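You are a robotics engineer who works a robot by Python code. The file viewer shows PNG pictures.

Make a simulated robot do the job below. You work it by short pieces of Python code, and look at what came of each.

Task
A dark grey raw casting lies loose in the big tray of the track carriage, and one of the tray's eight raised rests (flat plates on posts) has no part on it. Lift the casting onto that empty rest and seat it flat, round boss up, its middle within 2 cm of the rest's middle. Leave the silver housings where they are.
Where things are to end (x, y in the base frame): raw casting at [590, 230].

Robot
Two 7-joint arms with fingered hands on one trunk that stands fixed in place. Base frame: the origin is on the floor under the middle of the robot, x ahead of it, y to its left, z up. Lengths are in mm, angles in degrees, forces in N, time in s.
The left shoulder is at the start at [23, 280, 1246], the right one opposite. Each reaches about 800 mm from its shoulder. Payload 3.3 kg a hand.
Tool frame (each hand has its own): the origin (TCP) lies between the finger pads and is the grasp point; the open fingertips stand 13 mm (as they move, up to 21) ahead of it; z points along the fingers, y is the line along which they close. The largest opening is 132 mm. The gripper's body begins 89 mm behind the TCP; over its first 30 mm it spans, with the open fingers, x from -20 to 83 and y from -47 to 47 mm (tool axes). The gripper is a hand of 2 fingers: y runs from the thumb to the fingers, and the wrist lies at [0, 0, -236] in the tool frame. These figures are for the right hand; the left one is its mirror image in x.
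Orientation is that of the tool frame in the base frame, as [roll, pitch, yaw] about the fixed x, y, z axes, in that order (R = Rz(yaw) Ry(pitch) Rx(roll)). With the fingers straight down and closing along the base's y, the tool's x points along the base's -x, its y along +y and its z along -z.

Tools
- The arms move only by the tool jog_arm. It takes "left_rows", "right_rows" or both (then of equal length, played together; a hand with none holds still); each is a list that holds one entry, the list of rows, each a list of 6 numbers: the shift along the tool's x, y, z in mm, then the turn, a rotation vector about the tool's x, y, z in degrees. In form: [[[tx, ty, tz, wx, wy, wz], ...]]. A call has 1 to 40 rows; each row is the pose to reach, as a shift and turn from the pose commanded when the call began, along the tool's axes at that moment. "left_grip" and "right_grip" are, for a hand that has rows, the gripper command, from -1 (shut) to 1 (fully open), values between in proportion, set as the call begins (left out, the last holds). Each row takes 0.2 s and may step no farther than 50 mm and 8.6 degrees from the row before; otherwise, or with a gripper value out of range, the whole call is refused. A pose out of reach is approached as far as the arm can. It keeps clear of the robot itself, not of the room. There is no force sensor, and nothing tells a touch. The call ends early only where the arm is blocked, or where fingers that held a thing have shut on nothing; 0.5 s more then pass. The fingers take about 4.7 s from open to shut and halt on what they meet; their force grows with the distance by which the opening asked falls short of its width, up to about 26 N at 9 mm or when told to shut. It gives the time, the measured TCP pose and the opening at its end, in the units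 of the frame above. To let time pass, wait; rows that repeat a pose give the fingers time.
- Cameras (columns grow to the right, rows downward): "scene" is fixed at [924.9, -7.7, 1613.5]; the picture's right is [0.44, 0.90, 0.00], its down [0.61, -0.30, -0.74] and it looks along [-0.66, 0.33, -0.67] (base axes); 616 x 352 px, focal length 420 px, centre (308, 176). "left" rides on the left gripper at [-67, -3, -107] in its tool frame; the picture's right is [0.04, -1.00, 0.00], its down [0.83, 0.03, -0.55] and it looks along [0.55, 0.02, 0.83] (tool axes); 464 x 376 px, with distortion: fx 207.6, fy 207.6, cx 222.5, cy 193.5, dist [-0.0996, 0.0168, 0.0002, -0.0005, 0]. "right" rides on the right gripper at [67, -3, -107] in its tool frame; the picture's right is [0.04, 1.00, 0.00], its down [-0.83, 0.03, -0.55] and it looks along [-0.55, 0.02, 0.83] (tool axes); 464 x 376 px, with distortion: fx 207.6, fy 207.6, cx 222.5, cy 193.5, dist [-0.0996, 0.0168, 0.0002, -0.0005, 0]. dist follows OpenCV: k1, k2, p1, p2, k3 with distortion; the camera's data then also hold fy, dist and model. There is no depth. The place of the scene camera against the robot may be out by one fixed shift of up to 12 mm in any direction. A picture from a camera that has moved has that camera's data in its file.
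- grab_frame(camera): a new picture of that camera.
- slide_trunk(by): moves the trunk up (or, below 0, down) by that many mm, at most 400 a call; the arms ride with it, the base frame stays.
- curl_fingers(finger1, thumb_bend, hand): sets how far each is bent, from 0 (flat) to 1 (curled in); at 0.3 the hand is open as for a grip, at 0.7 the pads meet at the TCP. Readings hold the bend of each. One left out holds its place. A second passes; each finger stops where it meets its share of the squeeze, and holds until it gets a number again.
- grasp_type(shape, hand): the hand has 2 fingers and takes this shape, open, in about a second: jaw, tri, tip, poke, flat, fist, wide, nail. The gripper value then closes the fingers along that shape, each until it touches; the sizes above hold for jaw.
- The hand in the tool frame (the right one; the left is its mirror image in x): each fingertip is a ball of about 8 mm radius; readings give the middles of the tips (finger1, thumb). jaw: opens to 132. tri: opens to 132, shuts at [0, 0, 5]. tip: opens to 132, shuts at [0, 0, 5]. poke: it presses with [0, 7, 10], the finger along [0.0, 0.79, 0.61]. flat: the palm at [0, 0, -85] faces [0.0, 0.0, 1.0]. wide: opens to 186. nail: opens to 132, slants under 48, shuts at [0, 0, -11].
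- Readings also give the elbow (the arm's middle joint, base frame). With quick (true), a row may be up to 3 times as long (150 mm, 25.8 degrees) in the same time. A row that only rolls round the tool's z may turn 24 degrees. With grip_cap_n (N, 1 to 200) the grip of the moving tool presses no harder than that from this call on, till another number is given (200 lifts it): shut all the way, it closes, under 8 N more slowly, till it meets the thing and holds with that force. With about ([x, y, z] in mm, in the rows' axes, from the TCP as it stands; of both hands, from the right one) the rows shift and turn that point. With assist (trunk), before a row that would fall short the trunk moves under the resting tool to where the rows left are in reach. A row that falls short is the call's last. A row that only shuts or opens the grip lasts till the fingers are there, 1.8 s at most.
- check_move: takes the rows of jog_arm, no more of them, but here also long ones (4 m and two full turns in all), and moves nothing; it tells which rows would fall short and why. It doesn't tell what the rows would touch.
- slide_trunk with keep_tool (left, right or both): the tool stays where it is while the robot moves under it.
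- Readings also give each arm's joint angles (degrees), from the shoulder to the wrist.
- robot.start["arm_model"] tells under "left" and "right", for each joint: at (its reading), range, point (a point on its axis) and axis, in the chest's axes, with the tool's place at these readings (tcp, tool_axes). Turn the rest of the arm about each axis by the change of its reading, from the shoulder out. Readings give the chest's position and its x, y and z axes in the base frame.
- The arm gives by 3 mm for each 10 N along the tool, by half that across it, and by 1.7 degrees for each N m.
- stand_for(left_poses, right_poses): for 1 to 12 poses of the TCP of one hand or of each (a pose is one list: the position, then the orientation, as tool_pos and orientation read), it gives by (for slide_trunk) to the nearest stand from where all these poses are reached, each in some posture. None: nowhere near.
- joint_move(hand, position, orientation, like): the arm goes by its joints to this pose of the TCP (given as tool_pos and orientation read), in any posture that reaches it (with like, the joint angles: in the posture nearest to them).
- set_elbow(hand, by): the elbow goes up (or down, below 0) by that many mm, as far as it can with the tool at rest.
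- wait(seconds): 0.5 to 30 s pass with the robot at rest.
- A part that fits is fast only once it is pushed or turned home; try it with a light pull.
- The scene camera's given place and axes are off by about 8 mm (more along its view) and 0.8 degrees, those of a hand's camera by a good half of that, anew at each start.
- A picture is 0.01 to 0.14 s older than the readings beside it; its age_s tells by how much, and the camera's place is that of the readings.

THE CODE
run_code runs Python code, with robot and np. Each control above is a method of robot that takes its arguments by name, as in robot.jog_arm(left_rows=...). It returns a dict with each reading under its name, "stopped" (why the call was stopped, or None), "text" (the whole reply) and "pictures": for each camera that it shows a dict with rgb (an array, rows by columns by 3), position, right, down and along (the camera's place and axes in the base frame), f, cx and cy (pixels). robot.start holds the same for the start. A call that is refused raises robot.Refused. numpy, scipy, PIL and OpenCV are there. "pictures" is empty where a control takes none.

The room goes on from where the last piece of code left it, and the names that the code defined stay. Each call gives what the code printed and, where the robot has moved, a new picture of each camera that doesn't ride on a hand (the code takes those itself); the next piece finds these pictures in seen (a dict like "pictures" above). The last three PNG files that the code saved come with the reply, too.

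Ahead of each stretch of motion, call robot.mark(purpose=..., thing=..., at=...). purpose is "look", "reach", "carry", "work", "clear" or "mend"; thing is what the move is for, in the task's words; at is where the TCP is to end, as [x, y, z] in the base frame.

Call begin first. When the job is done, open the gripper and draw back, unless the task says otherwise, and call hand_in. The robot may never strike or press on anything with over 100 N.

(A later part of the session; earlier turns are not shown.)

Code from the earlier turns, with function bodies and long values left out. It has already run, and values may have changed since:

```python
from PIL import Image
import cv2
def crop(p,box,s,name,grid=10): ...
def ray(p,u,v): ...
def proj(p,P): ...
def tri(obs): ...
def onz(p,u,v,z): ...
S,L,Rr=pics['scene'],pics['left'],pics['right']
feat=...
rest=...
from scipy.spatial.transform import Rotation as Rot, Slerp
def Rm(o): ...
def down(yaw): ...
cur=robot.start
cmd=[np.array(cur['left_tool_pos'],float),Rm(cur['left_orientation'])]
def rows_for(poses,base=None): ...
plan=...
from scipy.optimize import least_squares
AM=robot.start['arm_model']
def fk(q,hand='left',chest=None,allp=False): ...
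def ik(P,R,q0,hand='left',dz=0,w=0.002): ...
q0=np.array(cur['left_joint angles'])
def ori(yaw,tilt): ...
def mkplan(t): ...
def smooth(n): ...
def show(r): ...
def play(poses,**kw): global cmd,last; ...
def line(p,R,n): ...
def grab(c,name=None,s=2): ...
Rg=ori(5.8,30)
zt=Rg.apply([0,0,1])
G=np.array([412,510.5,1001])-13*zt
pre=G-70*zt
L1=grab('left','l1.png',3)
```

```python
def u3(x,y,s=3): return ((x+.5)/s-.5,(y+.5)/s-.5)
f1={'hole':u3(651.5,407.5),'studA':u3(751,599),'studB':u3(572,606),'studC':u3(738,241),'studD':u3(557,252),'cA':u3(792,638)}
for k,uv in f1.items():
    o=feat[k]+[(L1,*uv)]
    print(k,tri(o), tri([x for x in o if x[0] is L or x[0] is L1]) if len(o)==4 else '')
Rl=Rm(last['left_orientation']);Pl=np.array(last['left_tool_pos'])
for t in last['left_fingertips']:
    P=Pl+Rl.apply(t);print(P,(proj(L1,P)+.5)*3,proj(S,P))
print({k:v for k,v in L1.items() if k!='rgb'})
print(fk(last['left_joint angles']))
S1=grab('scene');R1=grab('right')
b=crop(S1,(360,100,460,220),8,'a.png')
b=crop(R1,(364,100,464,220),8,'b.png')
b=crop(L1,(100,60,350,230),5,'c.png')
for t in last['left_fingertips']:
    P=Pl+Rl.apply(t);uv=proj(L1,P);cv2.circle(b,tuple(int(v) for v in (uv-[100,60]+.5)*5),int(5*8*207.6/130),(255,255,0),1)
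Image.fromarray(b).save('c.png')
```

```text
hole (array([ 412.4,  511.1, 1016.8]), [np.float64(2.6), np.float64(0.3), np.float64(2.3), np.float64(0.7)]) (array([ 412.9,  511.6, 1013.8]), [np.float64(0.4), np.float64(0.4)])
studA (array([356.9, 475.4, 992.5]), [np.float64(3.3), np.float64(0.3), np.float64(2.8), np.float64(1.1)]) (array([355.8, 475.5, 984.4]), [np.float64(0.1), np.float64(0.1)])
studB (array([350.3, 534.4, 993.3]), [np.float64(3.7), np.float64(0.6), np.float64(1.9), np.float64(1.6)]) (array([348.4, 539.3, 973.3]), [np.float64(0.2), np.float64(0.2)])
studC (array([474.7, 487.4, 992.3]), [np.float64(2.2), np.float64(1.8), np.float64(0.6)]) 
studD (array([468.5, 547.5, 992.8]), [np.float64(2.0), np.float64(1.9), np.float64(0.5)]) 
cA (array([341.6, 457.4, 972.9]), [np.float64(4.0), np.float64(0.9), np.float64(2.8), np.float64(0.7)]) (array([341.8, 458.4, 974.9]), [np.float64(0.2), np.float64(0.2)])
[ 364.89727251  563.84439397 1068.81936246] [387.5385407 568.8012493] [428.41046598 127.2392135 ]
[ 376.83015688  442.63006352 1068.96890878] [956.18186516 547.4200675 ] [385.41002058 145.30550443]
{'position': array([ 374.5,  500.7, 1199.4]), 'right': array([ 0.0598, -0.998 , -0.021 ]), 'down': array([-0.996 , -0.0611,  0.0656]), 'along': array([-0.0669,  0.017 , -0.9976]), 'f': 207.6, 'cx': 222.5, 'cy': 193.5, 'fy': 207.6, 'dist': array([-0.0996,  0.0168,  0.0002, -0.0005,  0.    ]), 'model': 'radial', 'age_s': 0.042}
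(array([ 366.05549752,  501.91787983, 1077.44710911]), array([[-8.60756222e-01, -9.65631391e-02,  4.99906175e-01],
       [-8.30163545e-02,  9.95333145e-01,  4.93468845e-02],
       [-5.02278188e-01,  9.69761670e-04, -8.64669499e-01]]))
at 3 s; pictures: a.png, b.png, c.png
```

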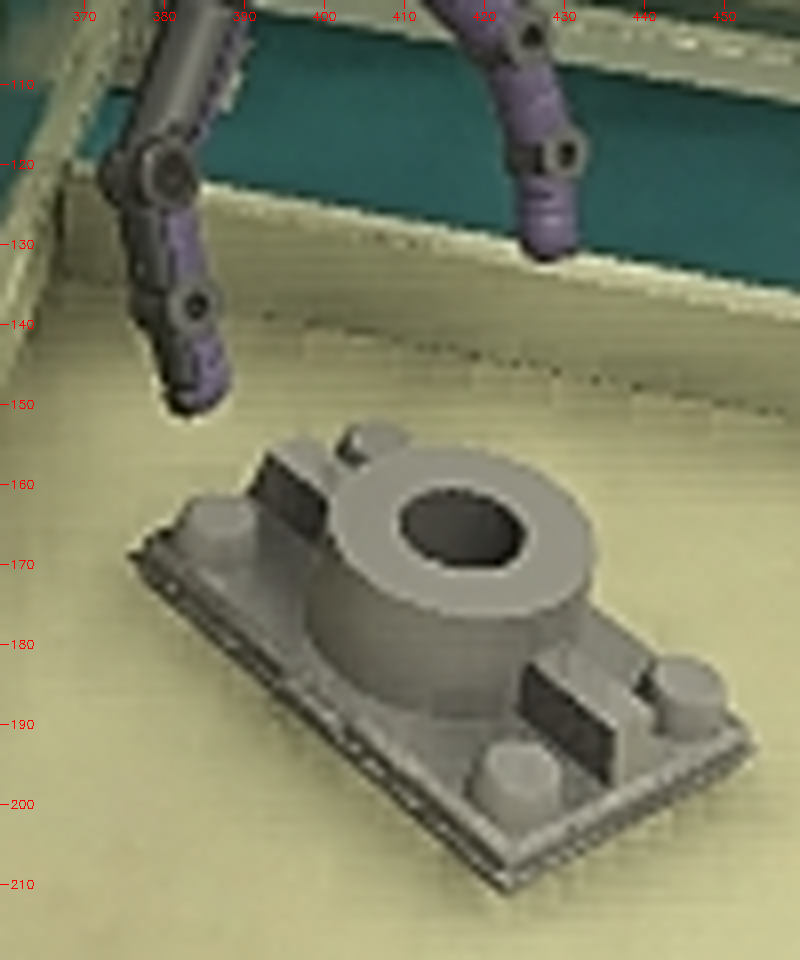

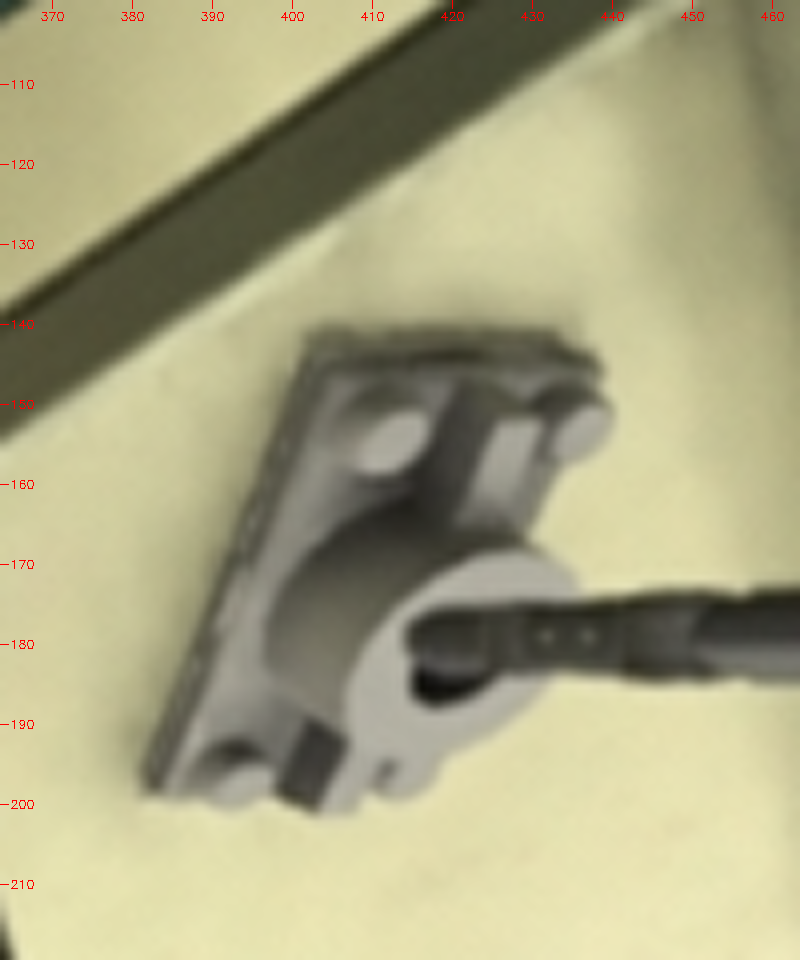

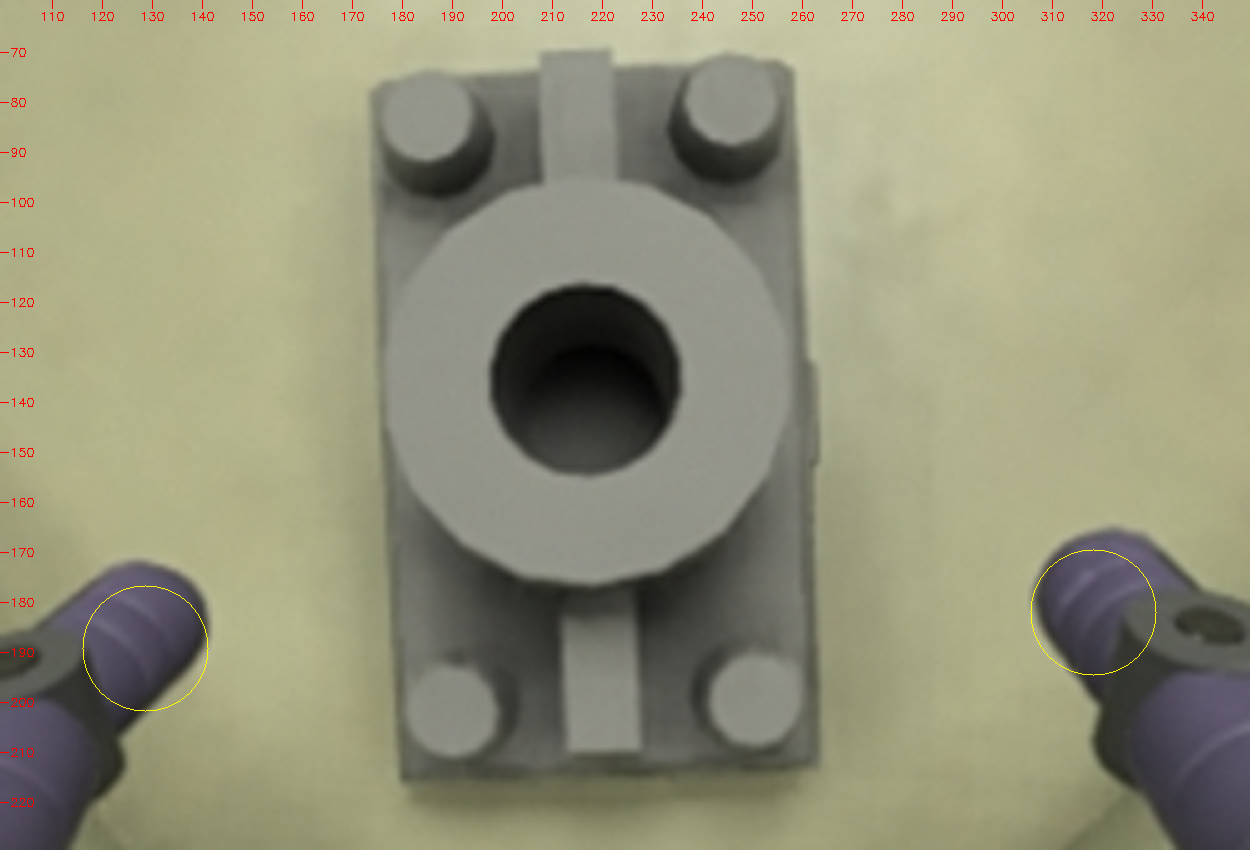

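```python
def tips(r,h):
    return [np.array(r[h+'_tool_pos'])+Rm(r[h+'_orientation']).apply(t) for t in r[h+'_fingertips']]
def tile(p,P,h=20,s=8):
    uv=proj(p,P);x0,y0=int(uv[0])-h,int(uv[1])-h
    b=crop(p,(x0,y0,x0+2*h,y0+2*h),s,'/tmp/t.jpg')
    d=P-p['position'];n=np.linalg.norm(d);a=np.cross(d,[0,1,0.1]);a/=np.linalg.norm(a);c=np.cross(d/n,a)
    for t in np.linspace(0,6.28,24):
        w=proj(p,P+8*(a*np.cos(t)+c*np.sin(t)));cv2.circle(b,tuple(int(v) for v in (w-[x0,y0]+.5)*s),1,(255,255,0),-1)
    print(uv.round(1));return b
st=robot.start
T=[tile(S,P) for P in tips(st,'left')+tips(st,'right')]+[tile(S1,P) for P in tips(last,'left')]+[tile(R1,tips(last,'left')[1])]+[tile(L,P) for P in tips(st,'left')]+[tile(Rr,P) for P in tips(st,'right')]
T.append(T[0]*0)
Image.fromarray(np.vstack([np.hstack(T[i:i+4]) for i in (0,4,8)])).save('a.png')
r1=last
```

```text
[417.2  71.7]
[355.7  88.8]
[206.1  63.4]
[111.9  84.1]
[428.4 127.2]
[385.4 145.3]
[420.7 177.7]
[106.8 190.8]
[336.5 181.4]
[335.9 187.1]
[108.7 178.5]
at 3 s; pictures: a.png
```

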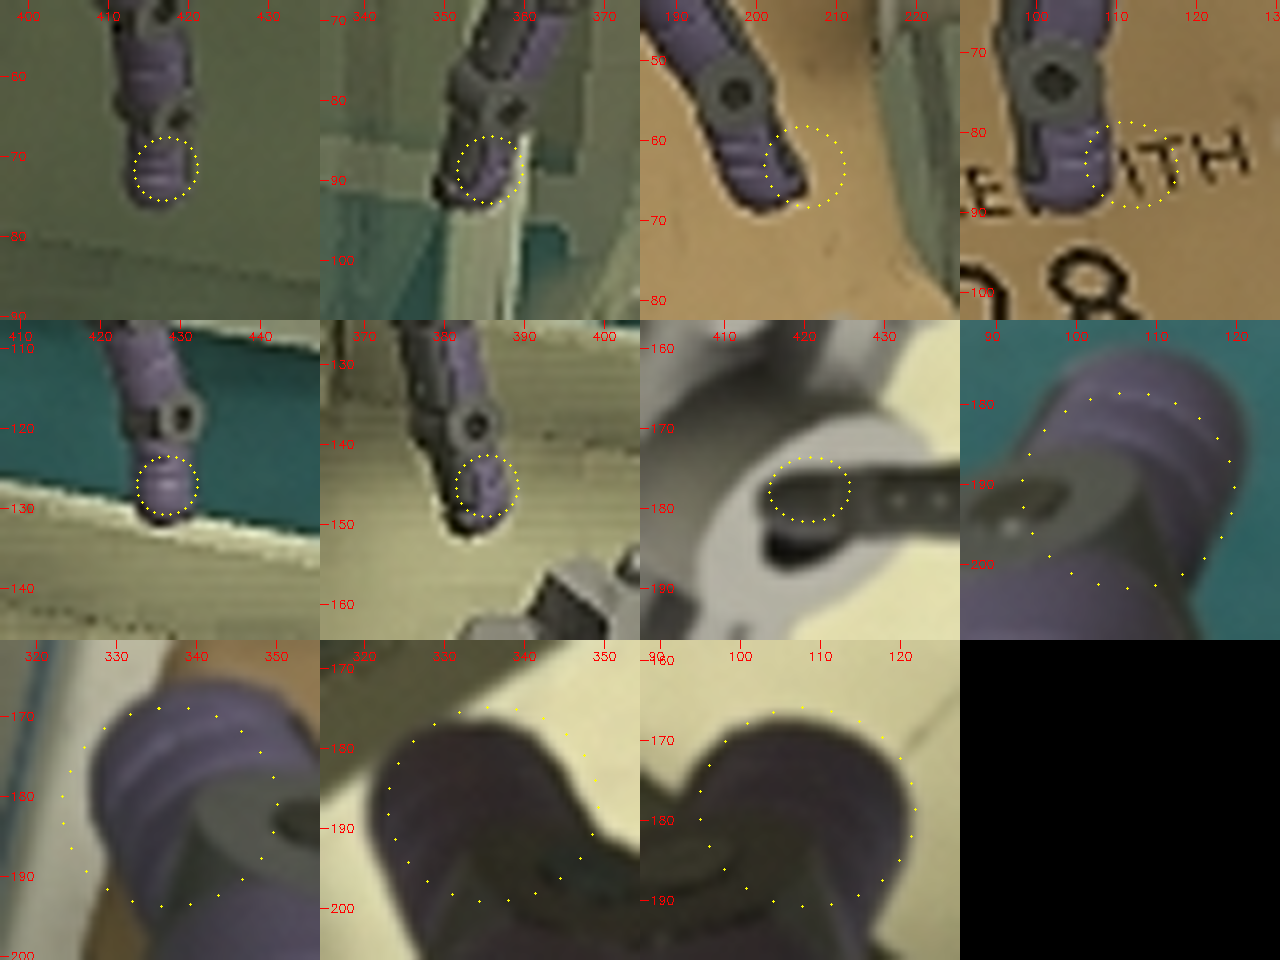

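```python
for p,n in[(S,'s'),(S1,'s'),(L,'l'),(L1,'l'),(Rr,'r'),(R1,'r')]:p['cam']=n
known=[(S,tips(st,'left')[0],416.2,72.5,1),(S,tips(st,'left')[1],353.5,89.5,1),(S,tips(st,'right')[0],201,64,1),(S,tips(st,'right')[1],104,84.8,1),
(S1,tips(r1,'left')[0],428.2,128.5,1),(S1,tips(r1,'left')[1],384,147.3,1),(R1,tips(r1,'left')[1],419.3,179.5,1),
(L,tips(st,'left')[0],108.5,185.5,1.5),(L,tips(st,'left')[1],340,178.5,1.5),(Rr,tips(st,'right')[0],333.3,188.3,1.5),(Rr,tips(st,'right')[1],107.7,179.7,1.5),
(L1,tips(r1,'left')[0],128,184.3,1.5),(L1,tips(r1,'left')[1],320,177.5,1.5)]
free={k:feat[k]+[(L1,*f1[k])] for k in feat}; free.update(rest)
def corr(p,x):
    i='slr'.index(p['cam']);d=x[6*i:6*i+6]
    M=np.array([p['right'],p['down'],p['along']]).T
    q=dict(p);q['position']=p['position']+M@d[:3];M2=M@Rot.from_rotvec(d[3:],degrees=True).as_matrix()
    q['right'],q['down'],q['along']=M2.T;return q
def BA():
    ks=list(free)
    sig=np.r_[7,7,10,.6,.6,.6,3,3,4,.35,.35,.35,3,3,4,.35,.35,.35]
    def f(x):
        e=list(x[:18]/sig)
        for p,P,u,v,s in known: e+=list((proj(corr(p,x),P)-[u,v])/s)
        for j,k in enumerate(ks):
            for p,u,v in free[k]: e+=list((proj(corr(p,x),x[18+3*j:21+3*j])-[u,v])/.7)
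        return np.array(e)
    x0=np.r_[np.zeros(18),np.concatenate([tri(free[k])[0] for k in ks])]
    s=least_squares(f,x0);print('cost',s.cost,s.x[:18].reshape(3,6).round(2))
    sd=np.sqrt(np.diag(np.linalg.inv(s.jac.T@s.jac)))
    pts={k:s.x[18+3*j:21+3*j] for j,k in enumerate(ks)}
    for j,k in enumerate(ks):print(k,pts[k].round(1),sd[18+3*j:21+3*j].round(1))
    return s.x[:18],pts
X,pts=BA()
print(np.mean([pts[k] for k in['c1','c2','c3','c4']],0),np.mean([pts['stud'+k] for k in 'ABCD'],0))
d=pts['studC']+pts['studD']-pts['studA']-pts['studB'];print(np.degrees(np.arctan2(d[1],d[0])))
# heights: overlay boss base and bottom
Sc=corr(S,X);b=crop(S,(365,140,465,220),10,'a.png');c=pts['hole'];Rz=Rot.from_euler('z',6,degrees=True)
for dz,col in[(0,(255,255,0)),(-36,(255,0,0))]:
    for t in np.linspace(0,6.28,40):
        w=proj(Sc,c+[35*np.cos(t),35*np.sin(t),dz]);cv2.circle(b,tuple(int(v) for v in (w-[365,140]+.5)*10),2,col,-1)
for dz,col in[(-36,(255,0,0)),(-44,(0,255,0)),(-52,(0,0,255))]:
    for a in[(75,45),(75,-45),(-75,-45)]:
        w=proj(Sc,c+Rz.apply([*a,dz]));cv2.circle(b,tuple(int(v) for v in (w-[365,140]+.5)*10),3,col,-1)
Image.fromarray(b).save('a.png')
```

```text
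cost 6.204439256588154 [[ 3.43 -1.96 14.41  0.2   0.13  0.06]
 [-0.92  2.65  1.11 -0.02 -0.04 -0.22]
 [ 1.18 -0.43 -0.89  0.2  -0.02 -0.16]]
hole [ 409.4  512.8 1017.7] [0.7 0.7 1.7]
studA [354.  477.4 993.5] [0.8 0.7 1.8]
studB [347.6 536.5 993.8] [0.8 1.  2.1]
studC [471.1 489.4 993.3] [1.  0.8 1.6]
studD [464.5 548.9 993.4] [1.  1.  1.8]
cA [339.  459.6 974.2] [0.9 0.8 1.8]
c1 [ 494.3  246.8 1041.4] [1.5 1.4 2. ]
c2 [ 574.1  326.9 1041.3] [1.6 1.7 2.2]
c3 [ 693.7  208.4 1040.4] [1.9 1.7 2.6]
c4 [ 613.2  127.4 1041.3] [1.9 1.4 2.4]
l1a [ 534.3  209.4 1053.8] [1.6 1.4 2.1]
l1b [ 575.8  168.4 1052. ] [1.8 1.4 2.2]
l2a [ 610.4  286.5 1053.5] [1.7 1.6 2.3]
l2b [ 652.4  244.9 1052.5] [1.8 1.7 2.4]
[ 593.82068867  227.38757271 1041.09506289] [409.29402073 513.06064874 993.48543371]
5.96124546560575
at 3 s; pictures: a.png
```

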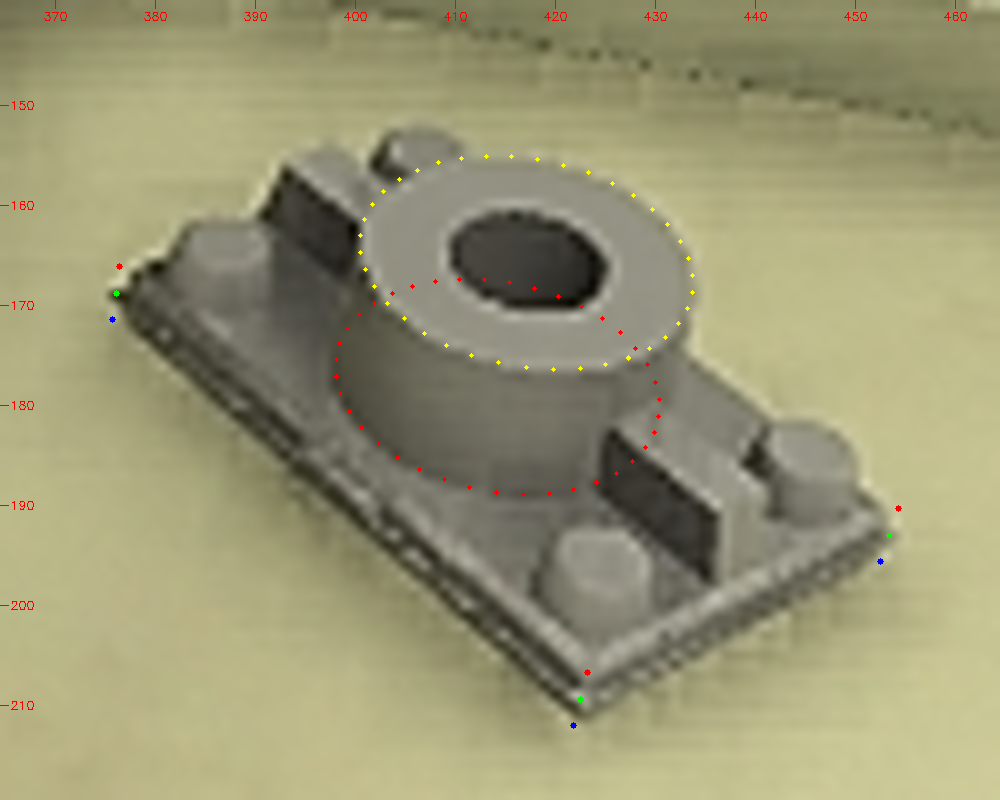

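```python
cmd=[np.array(last['left_tool_pos'],float),Rm(last['left_orientation'])]
Rg=ori(6.0,30); zt=Rg.apply([0,0,1])
G=np.array([409.3,512.9,999])-4*zt
robot.mark(purpose='reach',thing='raw casting',at=[float(v) for v in G.round(1)])
r=play(line(G,Rg,6),left_grip=0.35);print(G)
L2=grab('left','l1.png',3)
Lc=corr(L2,X);print((proj(Lc,pts['hole'])+.5)*3, np.mean(tips(last,'left'),0))
```

```text
{'stopped': None, 'clock': 4.4, 'left_tool_pos': [410.1, 511.0, 1005.0], 'left_orientation': [179.8, 30.5, -174.0], 'left_width': 88.8, 'left_bend': [0.43, 0.43], 'left_fingertips': [[-0.2, 52.7, 4.6], [0.2, -53.4, 4.4]], 'left_joint angles': [124.2, 6.0, 118.4, 113.8, 59.4, -9.8, -111.4], 'left_elbow': [272.9, 338.8, 1393.4], 'right_tool_pos': [280.8, 48.4, 1289.1], 'chest position': [7.3, 1.6, 1243.3]}
[ 407.31095621  512.69094307 1002.46410162]
Traceback (most recent call last):
  File "code12", line 8, in <module>
    Lc=corr(L2,X);print((proj(Lc,pts['hole'])+.5)*3, np.mean(tips(last,'left'),0))
  File "code11", line 9, in corr
    i='slr'.index(p['cam']);d=x[6*i:6*i+6]
                  ~^^^^^^^
KeyError: 'cam'
at 4 s; pictures: scene, l1.png
```

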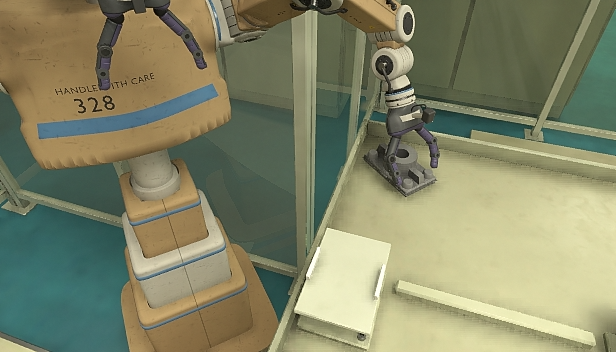

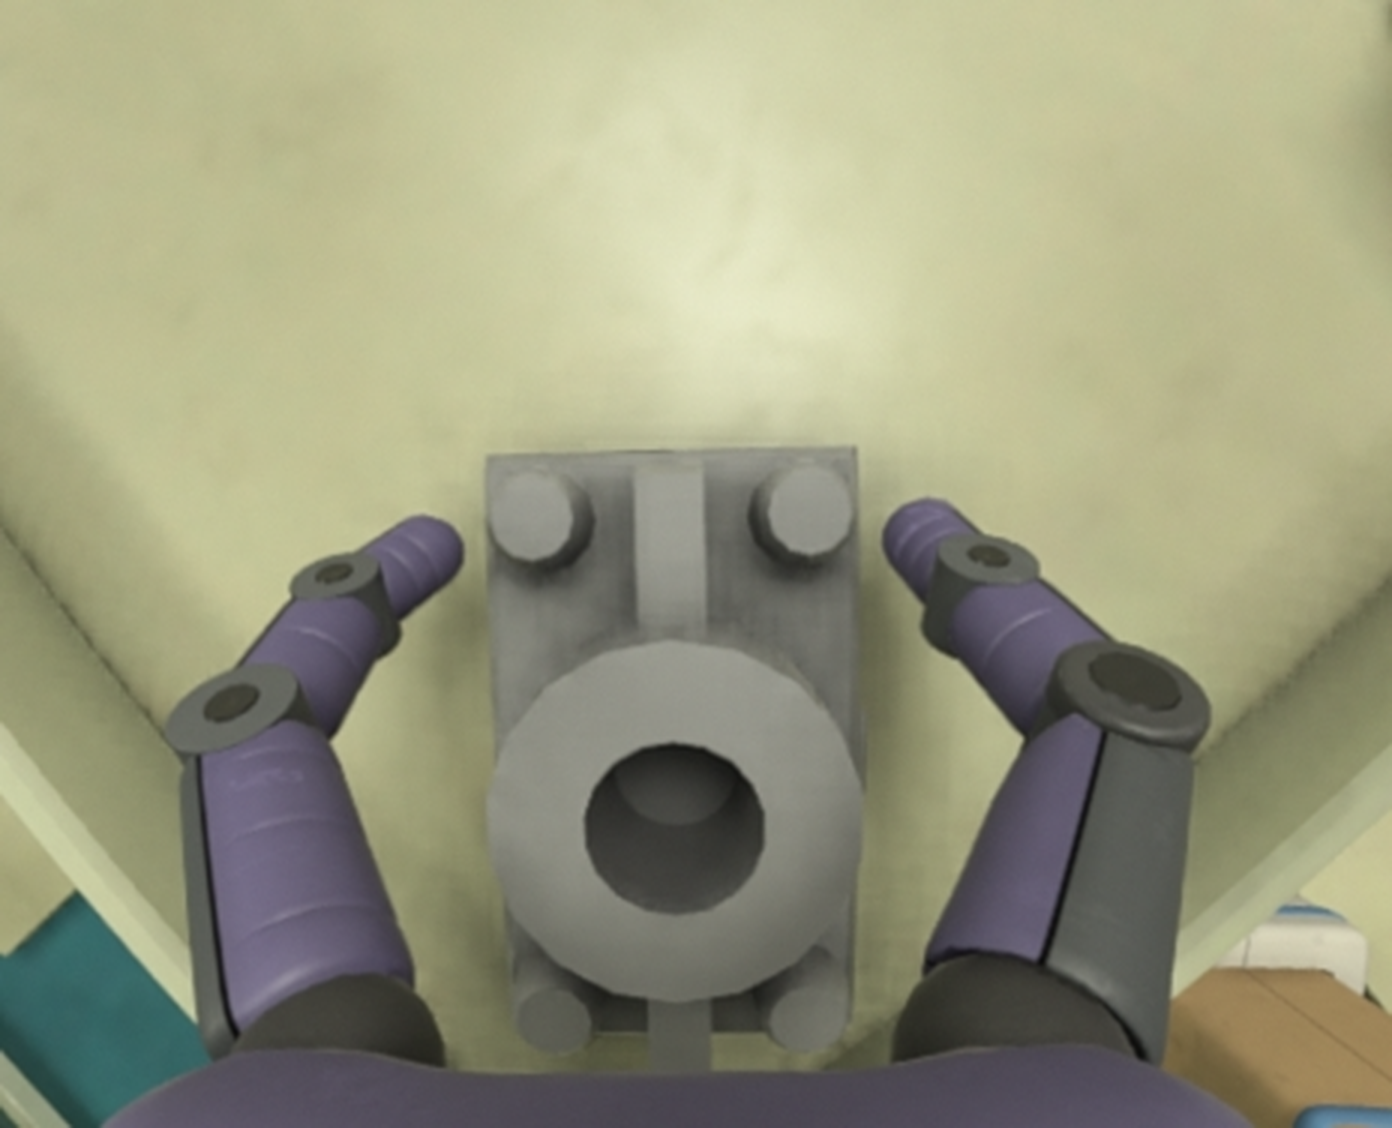

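```python
def grab(c,name=None,s=2):
    global rd
    rd=robot.grab_frame(camera=c);p=rd['pictures'][c];p['cam']=c[0]
    if name:
        im=Image.fromarray(p['rgb']); im.resize((im.width*s,im.height*s),Image.LANCZOS).save(name)
    return p
L2['cam']='l'
L2b=grab('left','l1.png',3);S2=grab('scene');R2=grab('right');print(rd['text']);print(last['text'])
print(np.abs(L2b['rgb'].astype(int)-L2['rgb']).mean())
crop(S2,(345,100,465,220),8,'a.png');crop(R2,(364,100,464,220),8,'b.png')
Lc=corr(L2,X)
f2={'hole':(u3(675,829),1017.7),'A':(u3(807,1018),993.5),'B':(u3(554,1020),993.5),'C':(u3(807,510),993.5),'D':(u3(532,517),993.5)}
W={k:onz(Lc,*uv,z) for k,(uv,z) in f2.items()};print(W)
d=W['C']+W['D']-W['A']-W['B'];print(np.degrees(np.arctan2(d[1],d[0])),np.linalg.norm(d)/2,np.linalg.norm(W['A']-W['B']),np.linalg.norm(W['C']-W['D']),np.mean([W[k] for k in 'ABCD'],0))
```

```text
taken
clock: 4.4
left_tool_pos: [410.1, 511.0, 1005.0]
left_orientation: [179.8, 30.5, -174.0]
left_width: 88.8
left_shape: jaw
left_bend: [0.43, 0.43]
left_fingertips: [[-0.2, 52.7, 4.6], [0.2, -53.4, 4.4]]
left_joint angles: [124.2, 6.0, 118.4, 113.8, 59.4, -9.8, -111.4]
left_elbow: [272.9, 338.8, 1393.4]
right_tool_pos: [280.8, 48.4, 1289.1]
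right_orientation: [-179.9, -0.2, -179.9]
right_width: 132.2
right_shape: jaw
right_bend: [0.3, 0.3]
right_fingertips: [[0.0, 74.5, 4.9], [0.2, -73.5, 5.8]]
right_joint angles: [152.3, -19.5, -133.0, 52.0, 61.2, 99.9, -159.8]
right_elbow: [167.3, -165.3, 1466.2]
left joints allow a turn about the tool's z of: [60.0, -290.0]
trunk travel left (down, up): [-527.0, 234.0]
chest position: [7.3, 1.6, 1243.3]
chest axes: [[0.9998, 0.0, -0.0176], [0.0, 1.0, -0.002], [0.0176, 0.002, 0.9998]]
5.816657495720225
{'hole': array([ 359.9,  505.8, 1017.7]), 'A': array([302.9, 470.2, 993.5]), 'B': array([296.9, 530.3, 993.5]), 'C': array([421.7, 482.3, 993.5]), 'D': array([415.8, 541.6, 993.5])}
5.62227693340741 119.4245054417225 60.39875826538155 59.59278479816161 [359.325 506.1   993.5  ]
at 4 s; pictures: l1.png, a.png, b.png
```

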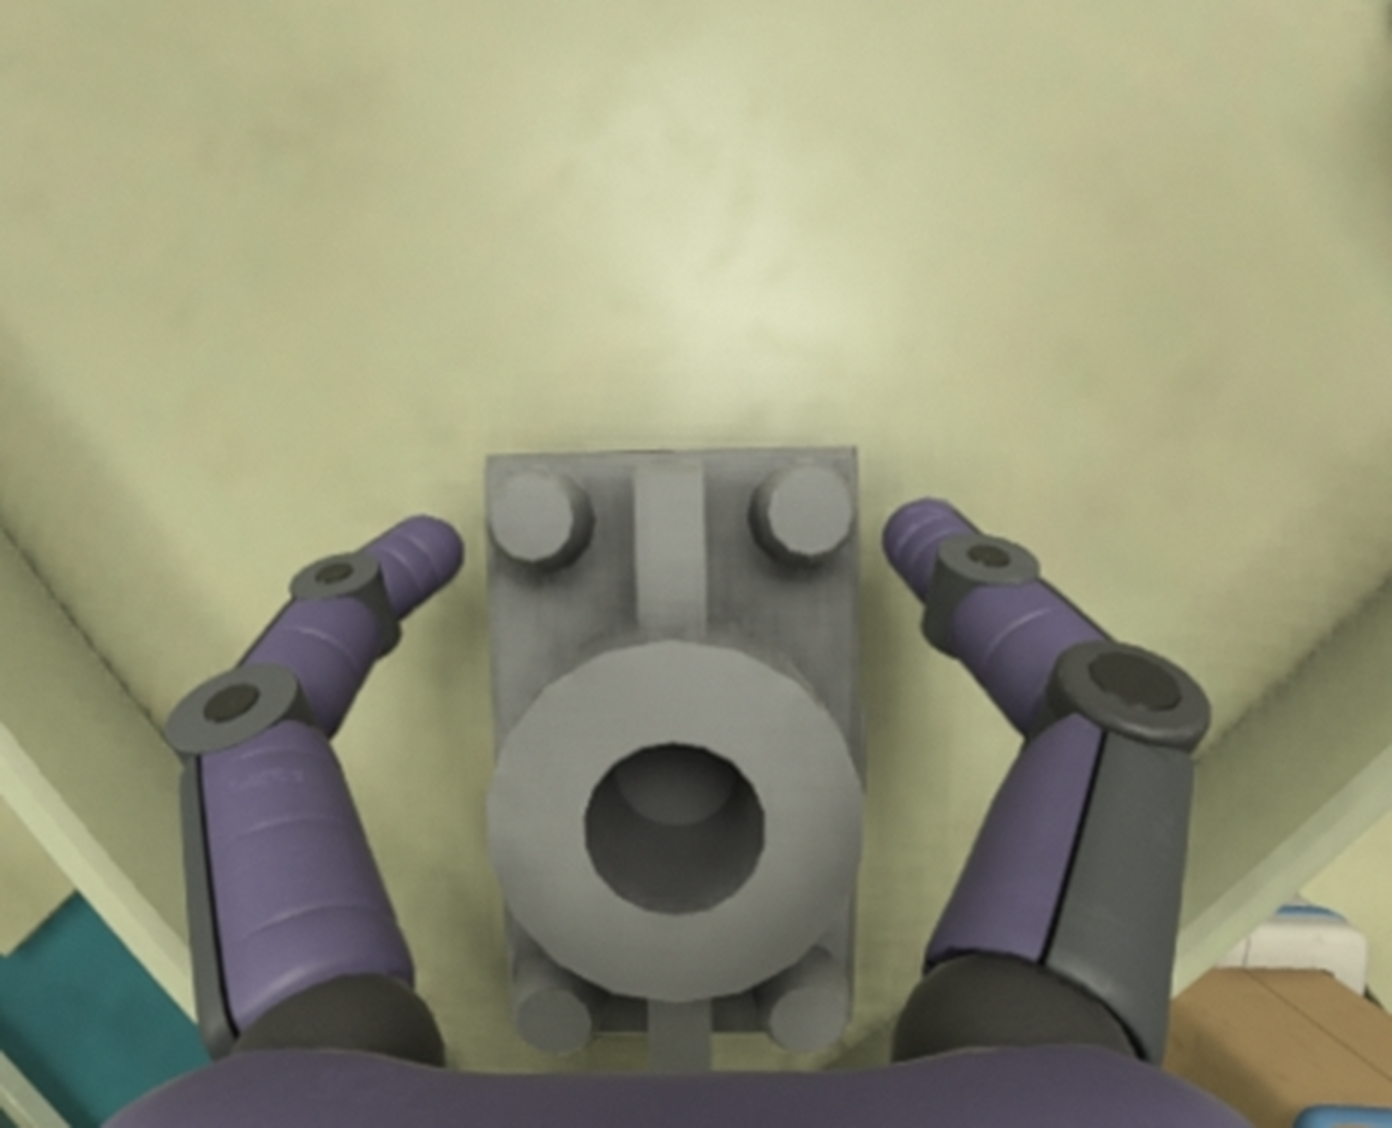

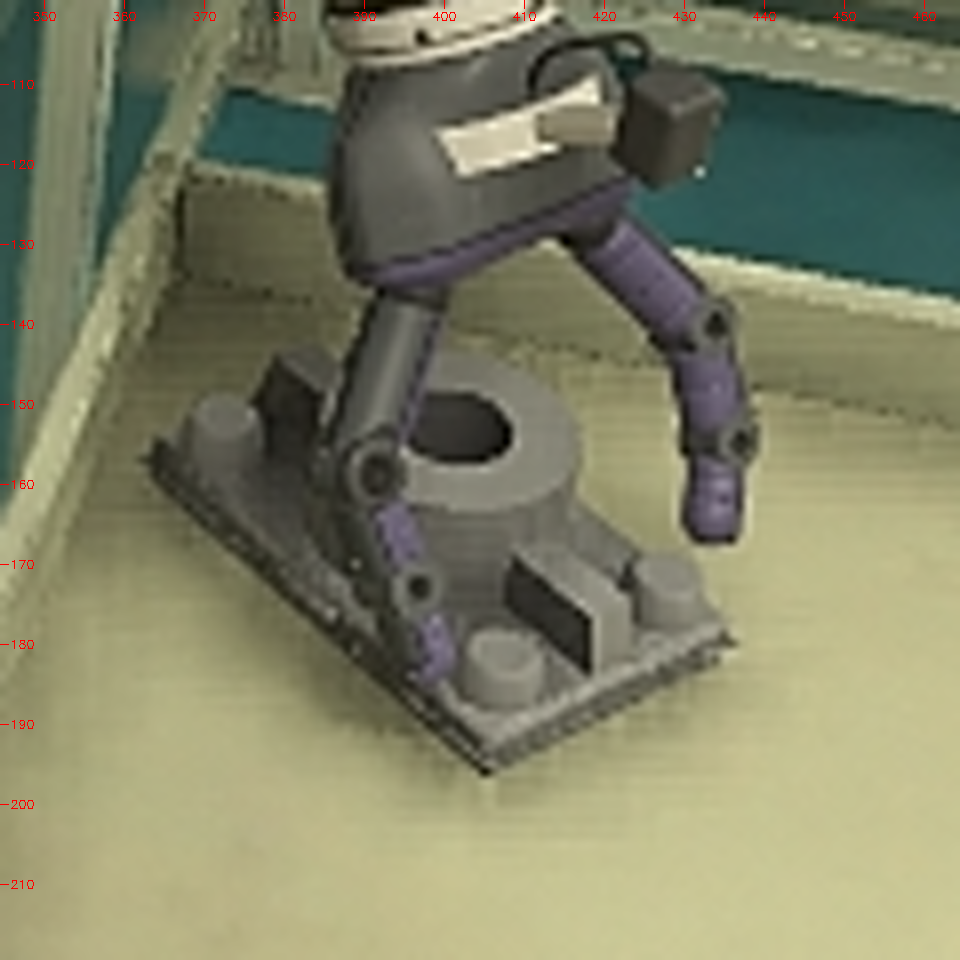

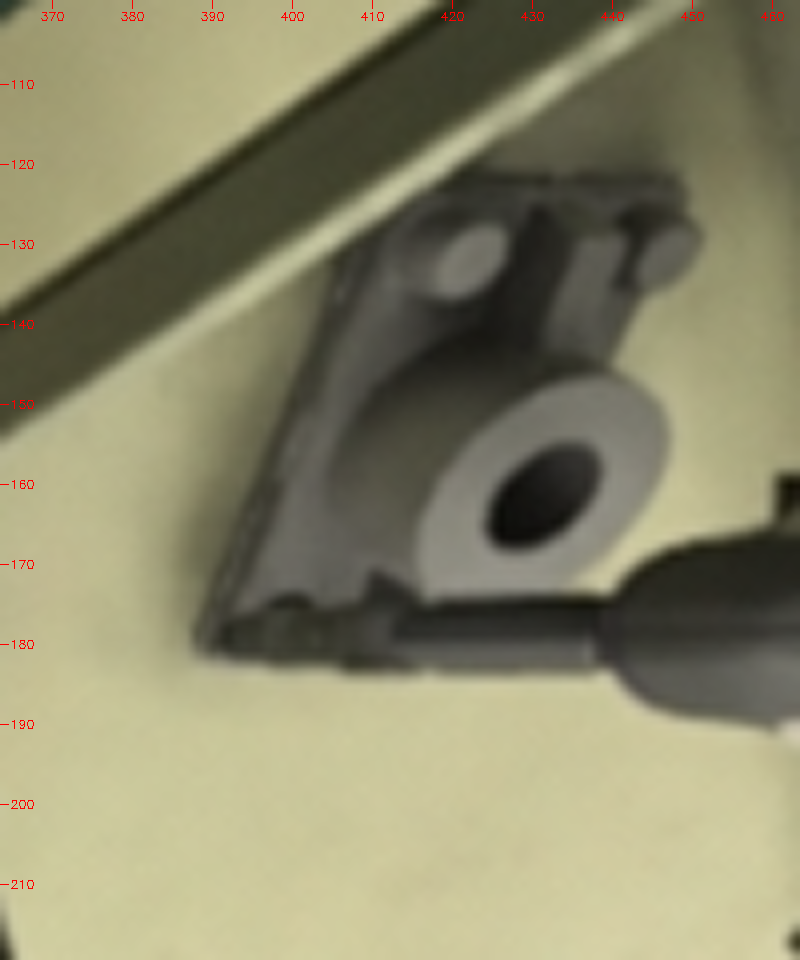

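```python
print(tri([(corr(S2,X),400.4,152.9),(corr(R2,X),431.4,161.4),(Lc,*u3(675,829))]))
cmd=[np.array(last['left_tool_pos'],float),Rm(last['left_orientation'])]
Rg=ori(5.7,30); zt=Rg.apply([0,0,1])
G=np.array([359.6,506,999])-4*zt
ps=line(G,Rg,5)
ck=robot.check_move(left_rows=[rows_for(ps+[(G+[0,0,110],Rg)]+mkplan(30)[3:])])['text'];print(ck)
if 'every row is in reach' in ck:
    robot.mark(purpose='reach',thing='raw casting',at=[float(v) for v in G.round(1)])
    r=play(ps);print(G)
    L3=grab('left','l1.png',3)
    Lc=corr(L3,X);print((proj(Lc,[359.6,506,1017.7])+.5)*3, np.mean(tips(last,'left'),0))
```

```text
(array([ 358.6,  506.2, 1017.7]), [np.float64(0.3), np.float64(1.2), np.float64(1.2)])
every row is in reach
left fingertips at the last pose, as now bent (base frame): [[589.0, 309.0, 1185.0], [515.0, 235.0, 1185.0]]
{'stopped': None, 'clock': 5.7, 'left_tool_pos': [356.4, 508.0, 1001.9], 'left_orientation': [-179.9, 29.7, -174.0], 'left_width': 88.8, 'left_bend': [0.43, 0.43], 'left_fingertips': [[-0.2, 52.7, 4.6], [0.2, -53.4, 4.4]], 'left_joint angles': [126.4, 8.9, 113.9, 124.6, 63.8, -11.0, -124.8], 'left_elbow': [260.3, 353.7, 1401.6], 'right_tool_pos': [280.8, 48.5, 1289.0], 'chest position': [7.1, 1.7, 1243.3]}
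[ 357.60988886  505.8013605  1002.46410162]
[684.82901502 537.25031961] [358.65445172 507.87712782 997.99169476]
at 6 s; pictures: scene, l1.png
```

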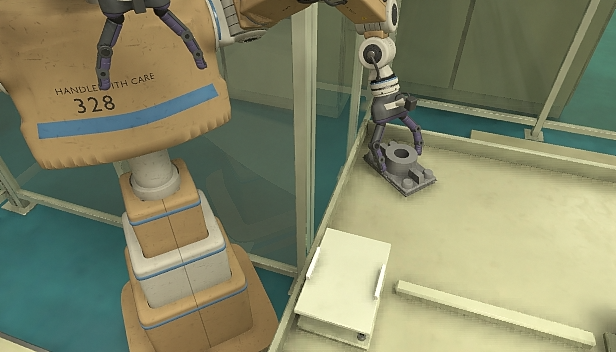

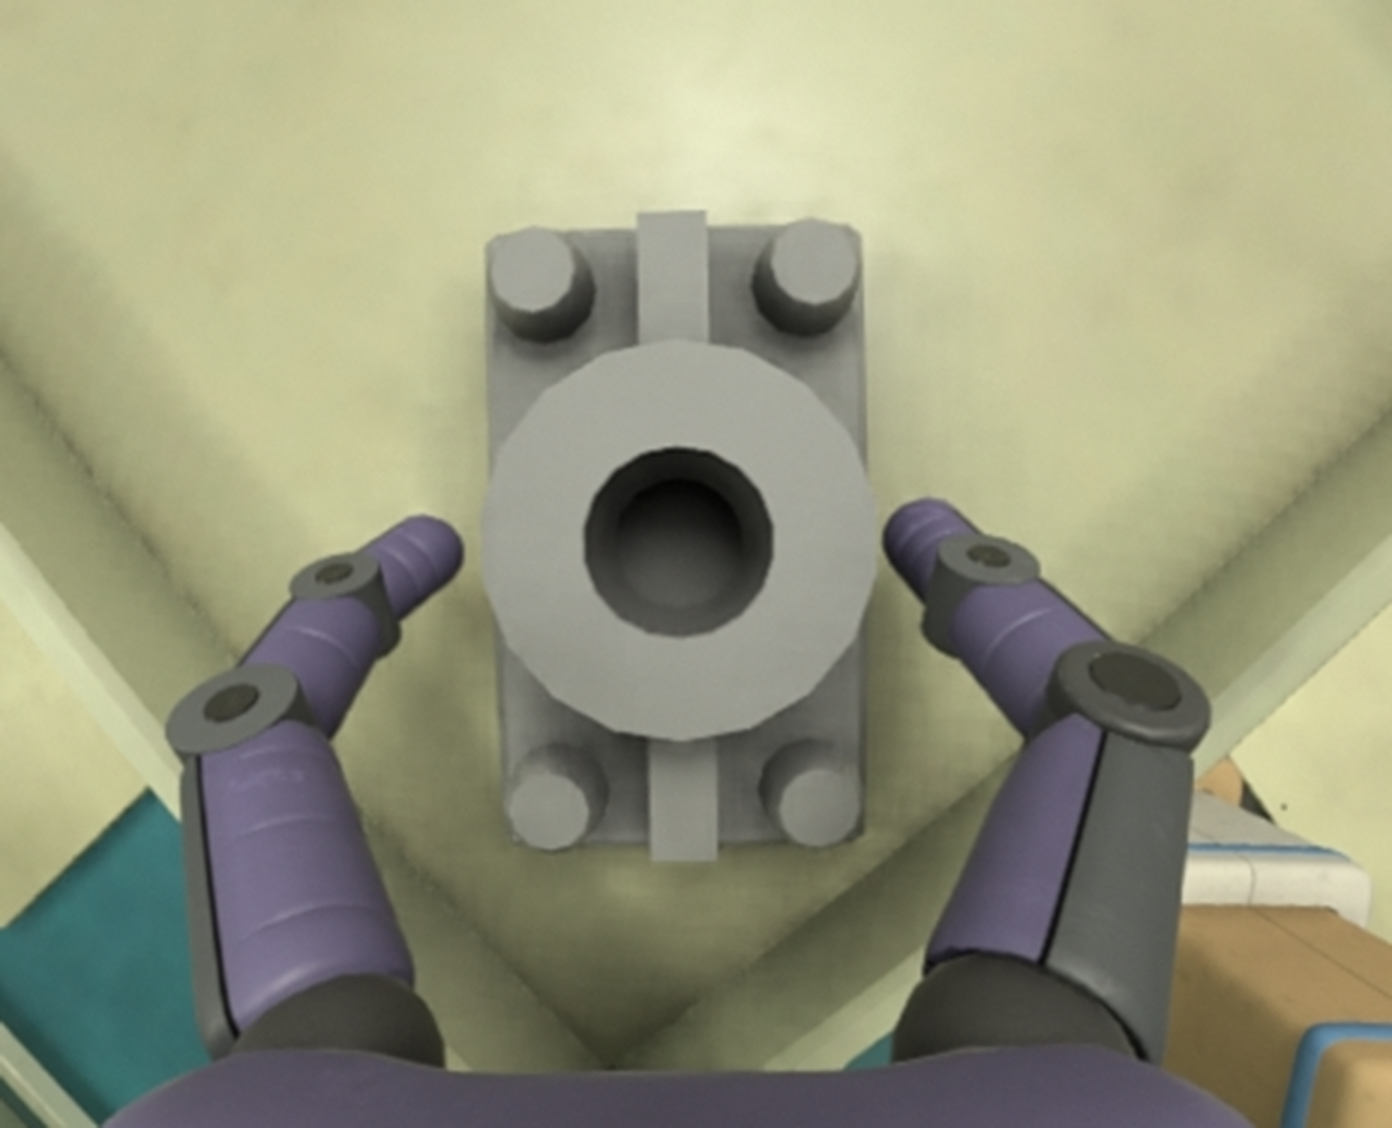

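```python
r=play([(cmd[0],cmd[1])],left_grip=-1);print(r['text'])
L4=grab('left','l1.png',3);r4=r
```

```text
{'stopped': None, 'clock': 7.4, 'left_tool_pos': [356.6, 508.2, 1001.5], 'left_orientation': [-179.9, 29.7, -174.0], 'left_width': 64.9, 'left_bend': [0.51, 0.49], 'left_fingertips': [[0.3, 39.0, 5.2], [0.0, -43.3, 5.3]], 'left_joint angles': [126.3, 8.8, 113.9, 124.5, 63.7, -10.9, -124.7], 'left_elbow': [264.0, 349.3, 1399.3], 'right_tool_pos': [281.0, 48.6, 1289.0], 'chest position': [7.2, 2.0, 1243.3]}
clock: 7.4
left_tool_pos: [356.6, 508.2, 1001.5]
left_orientation: [-179.9, 29.7, -174.0]
left_width: 64.9
left_shape: jaw
left_bend: [0.51, 0.49]
left_fingertips: [[0.3, 39.0, 5.2], [0.0, -43.3, 5.3]]
left_joint angles: [126.3, 8.8, 113.9, 124.5, 63.7, -10.9, -124.7]
left_elbow: [264.0, 349.3, 1399.3]
right_tool_pos: [281.0, 48.6, 1289.0]
right_orientation: [-179.9, -0.2, -179.9]
right_width: 132.2
right_shape: jaw
right_bend: [0.3, 0.3]
right_fingertips: [[0.0, 74.5, 4.9], [0.2, -73.5, 5.8]]
right_joint angles: [152.2, -19.5, -133.0, 52.0, 61.2, 99.9, -159.8]
right_elbow: [169.1, -164.6, 1469.9]
left joints allow a turn about the tool's z of: [50.0, -300.0]
trunk travel left (down, up): [-527.0, 234.0]
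chest position: [7.2, 2.0, 1243.3]
chest axes: [[0.9998, 0.0, -0.0175], [0.0, 1.0, -0.0023], [0.0175, 0.0023, 0.9998]]
at 7 s; pictures: scene, l1.png
```

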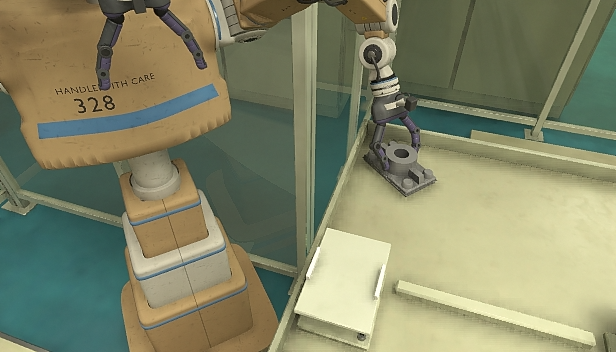

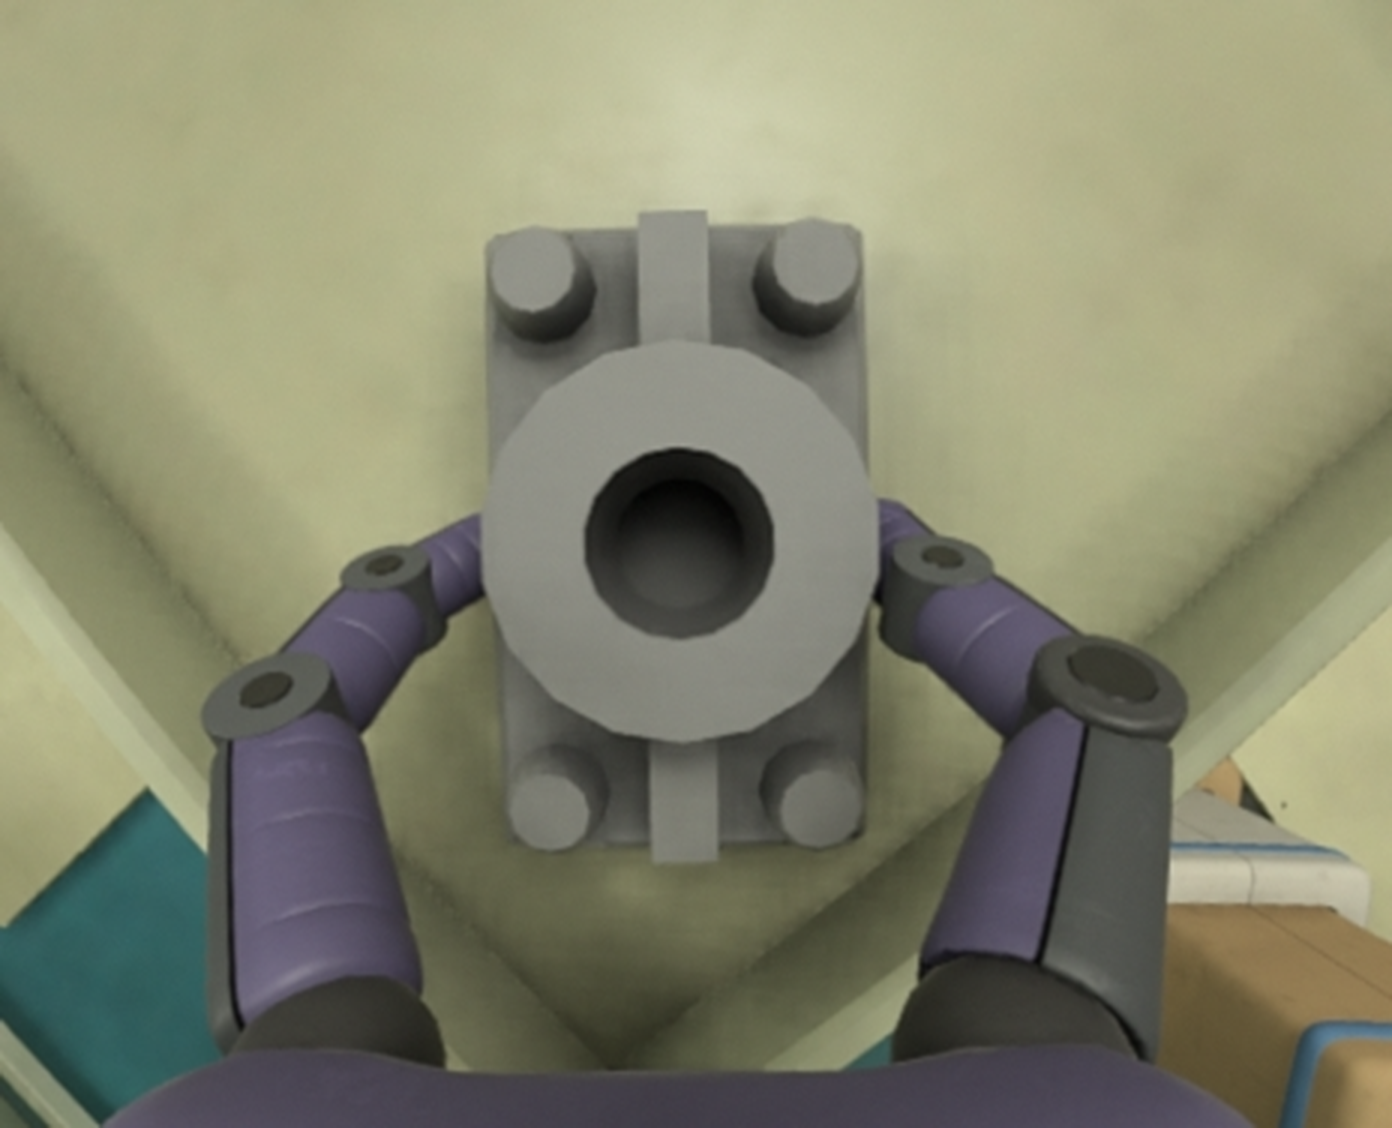

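```python
robot.mark(purpose='carry',thing='raw casting',at=[593,230,1076])
r=play(line(cmd[0]+[4,0,45],cmd[1],5))
L5=grab('left','l1.png',3);S5=grab('scene');R5=grab('right')
crop(S5,(345,90,465,210),8,'a.png');
```

```text
{'stopped': None, 'clock': 8.9, 'left_tool_pos': [361.1, 508.0, 1047.0], 'left_orientation': [-179.8, 29.6, -174.0], 'left_width': 64.7, 'left_bend': [0.51, 0.49], 'left_fingertips': [[0.3, 39.0, 5.2], [0.0, -43.3, 5.3]], 'left_joint angles': [132.1, 4.5, 109.0, 124.5, 64.7, -3.2, -121.5], 'left_elbow': [247.0, 329.3, 1430.9], 'right_tool_pos': [280.7, 49.4, 1289.9], 'chest position': [7.7, 4.4, 1245.2]}
at 9 s; pictures: scene, l1.png, a.png
```

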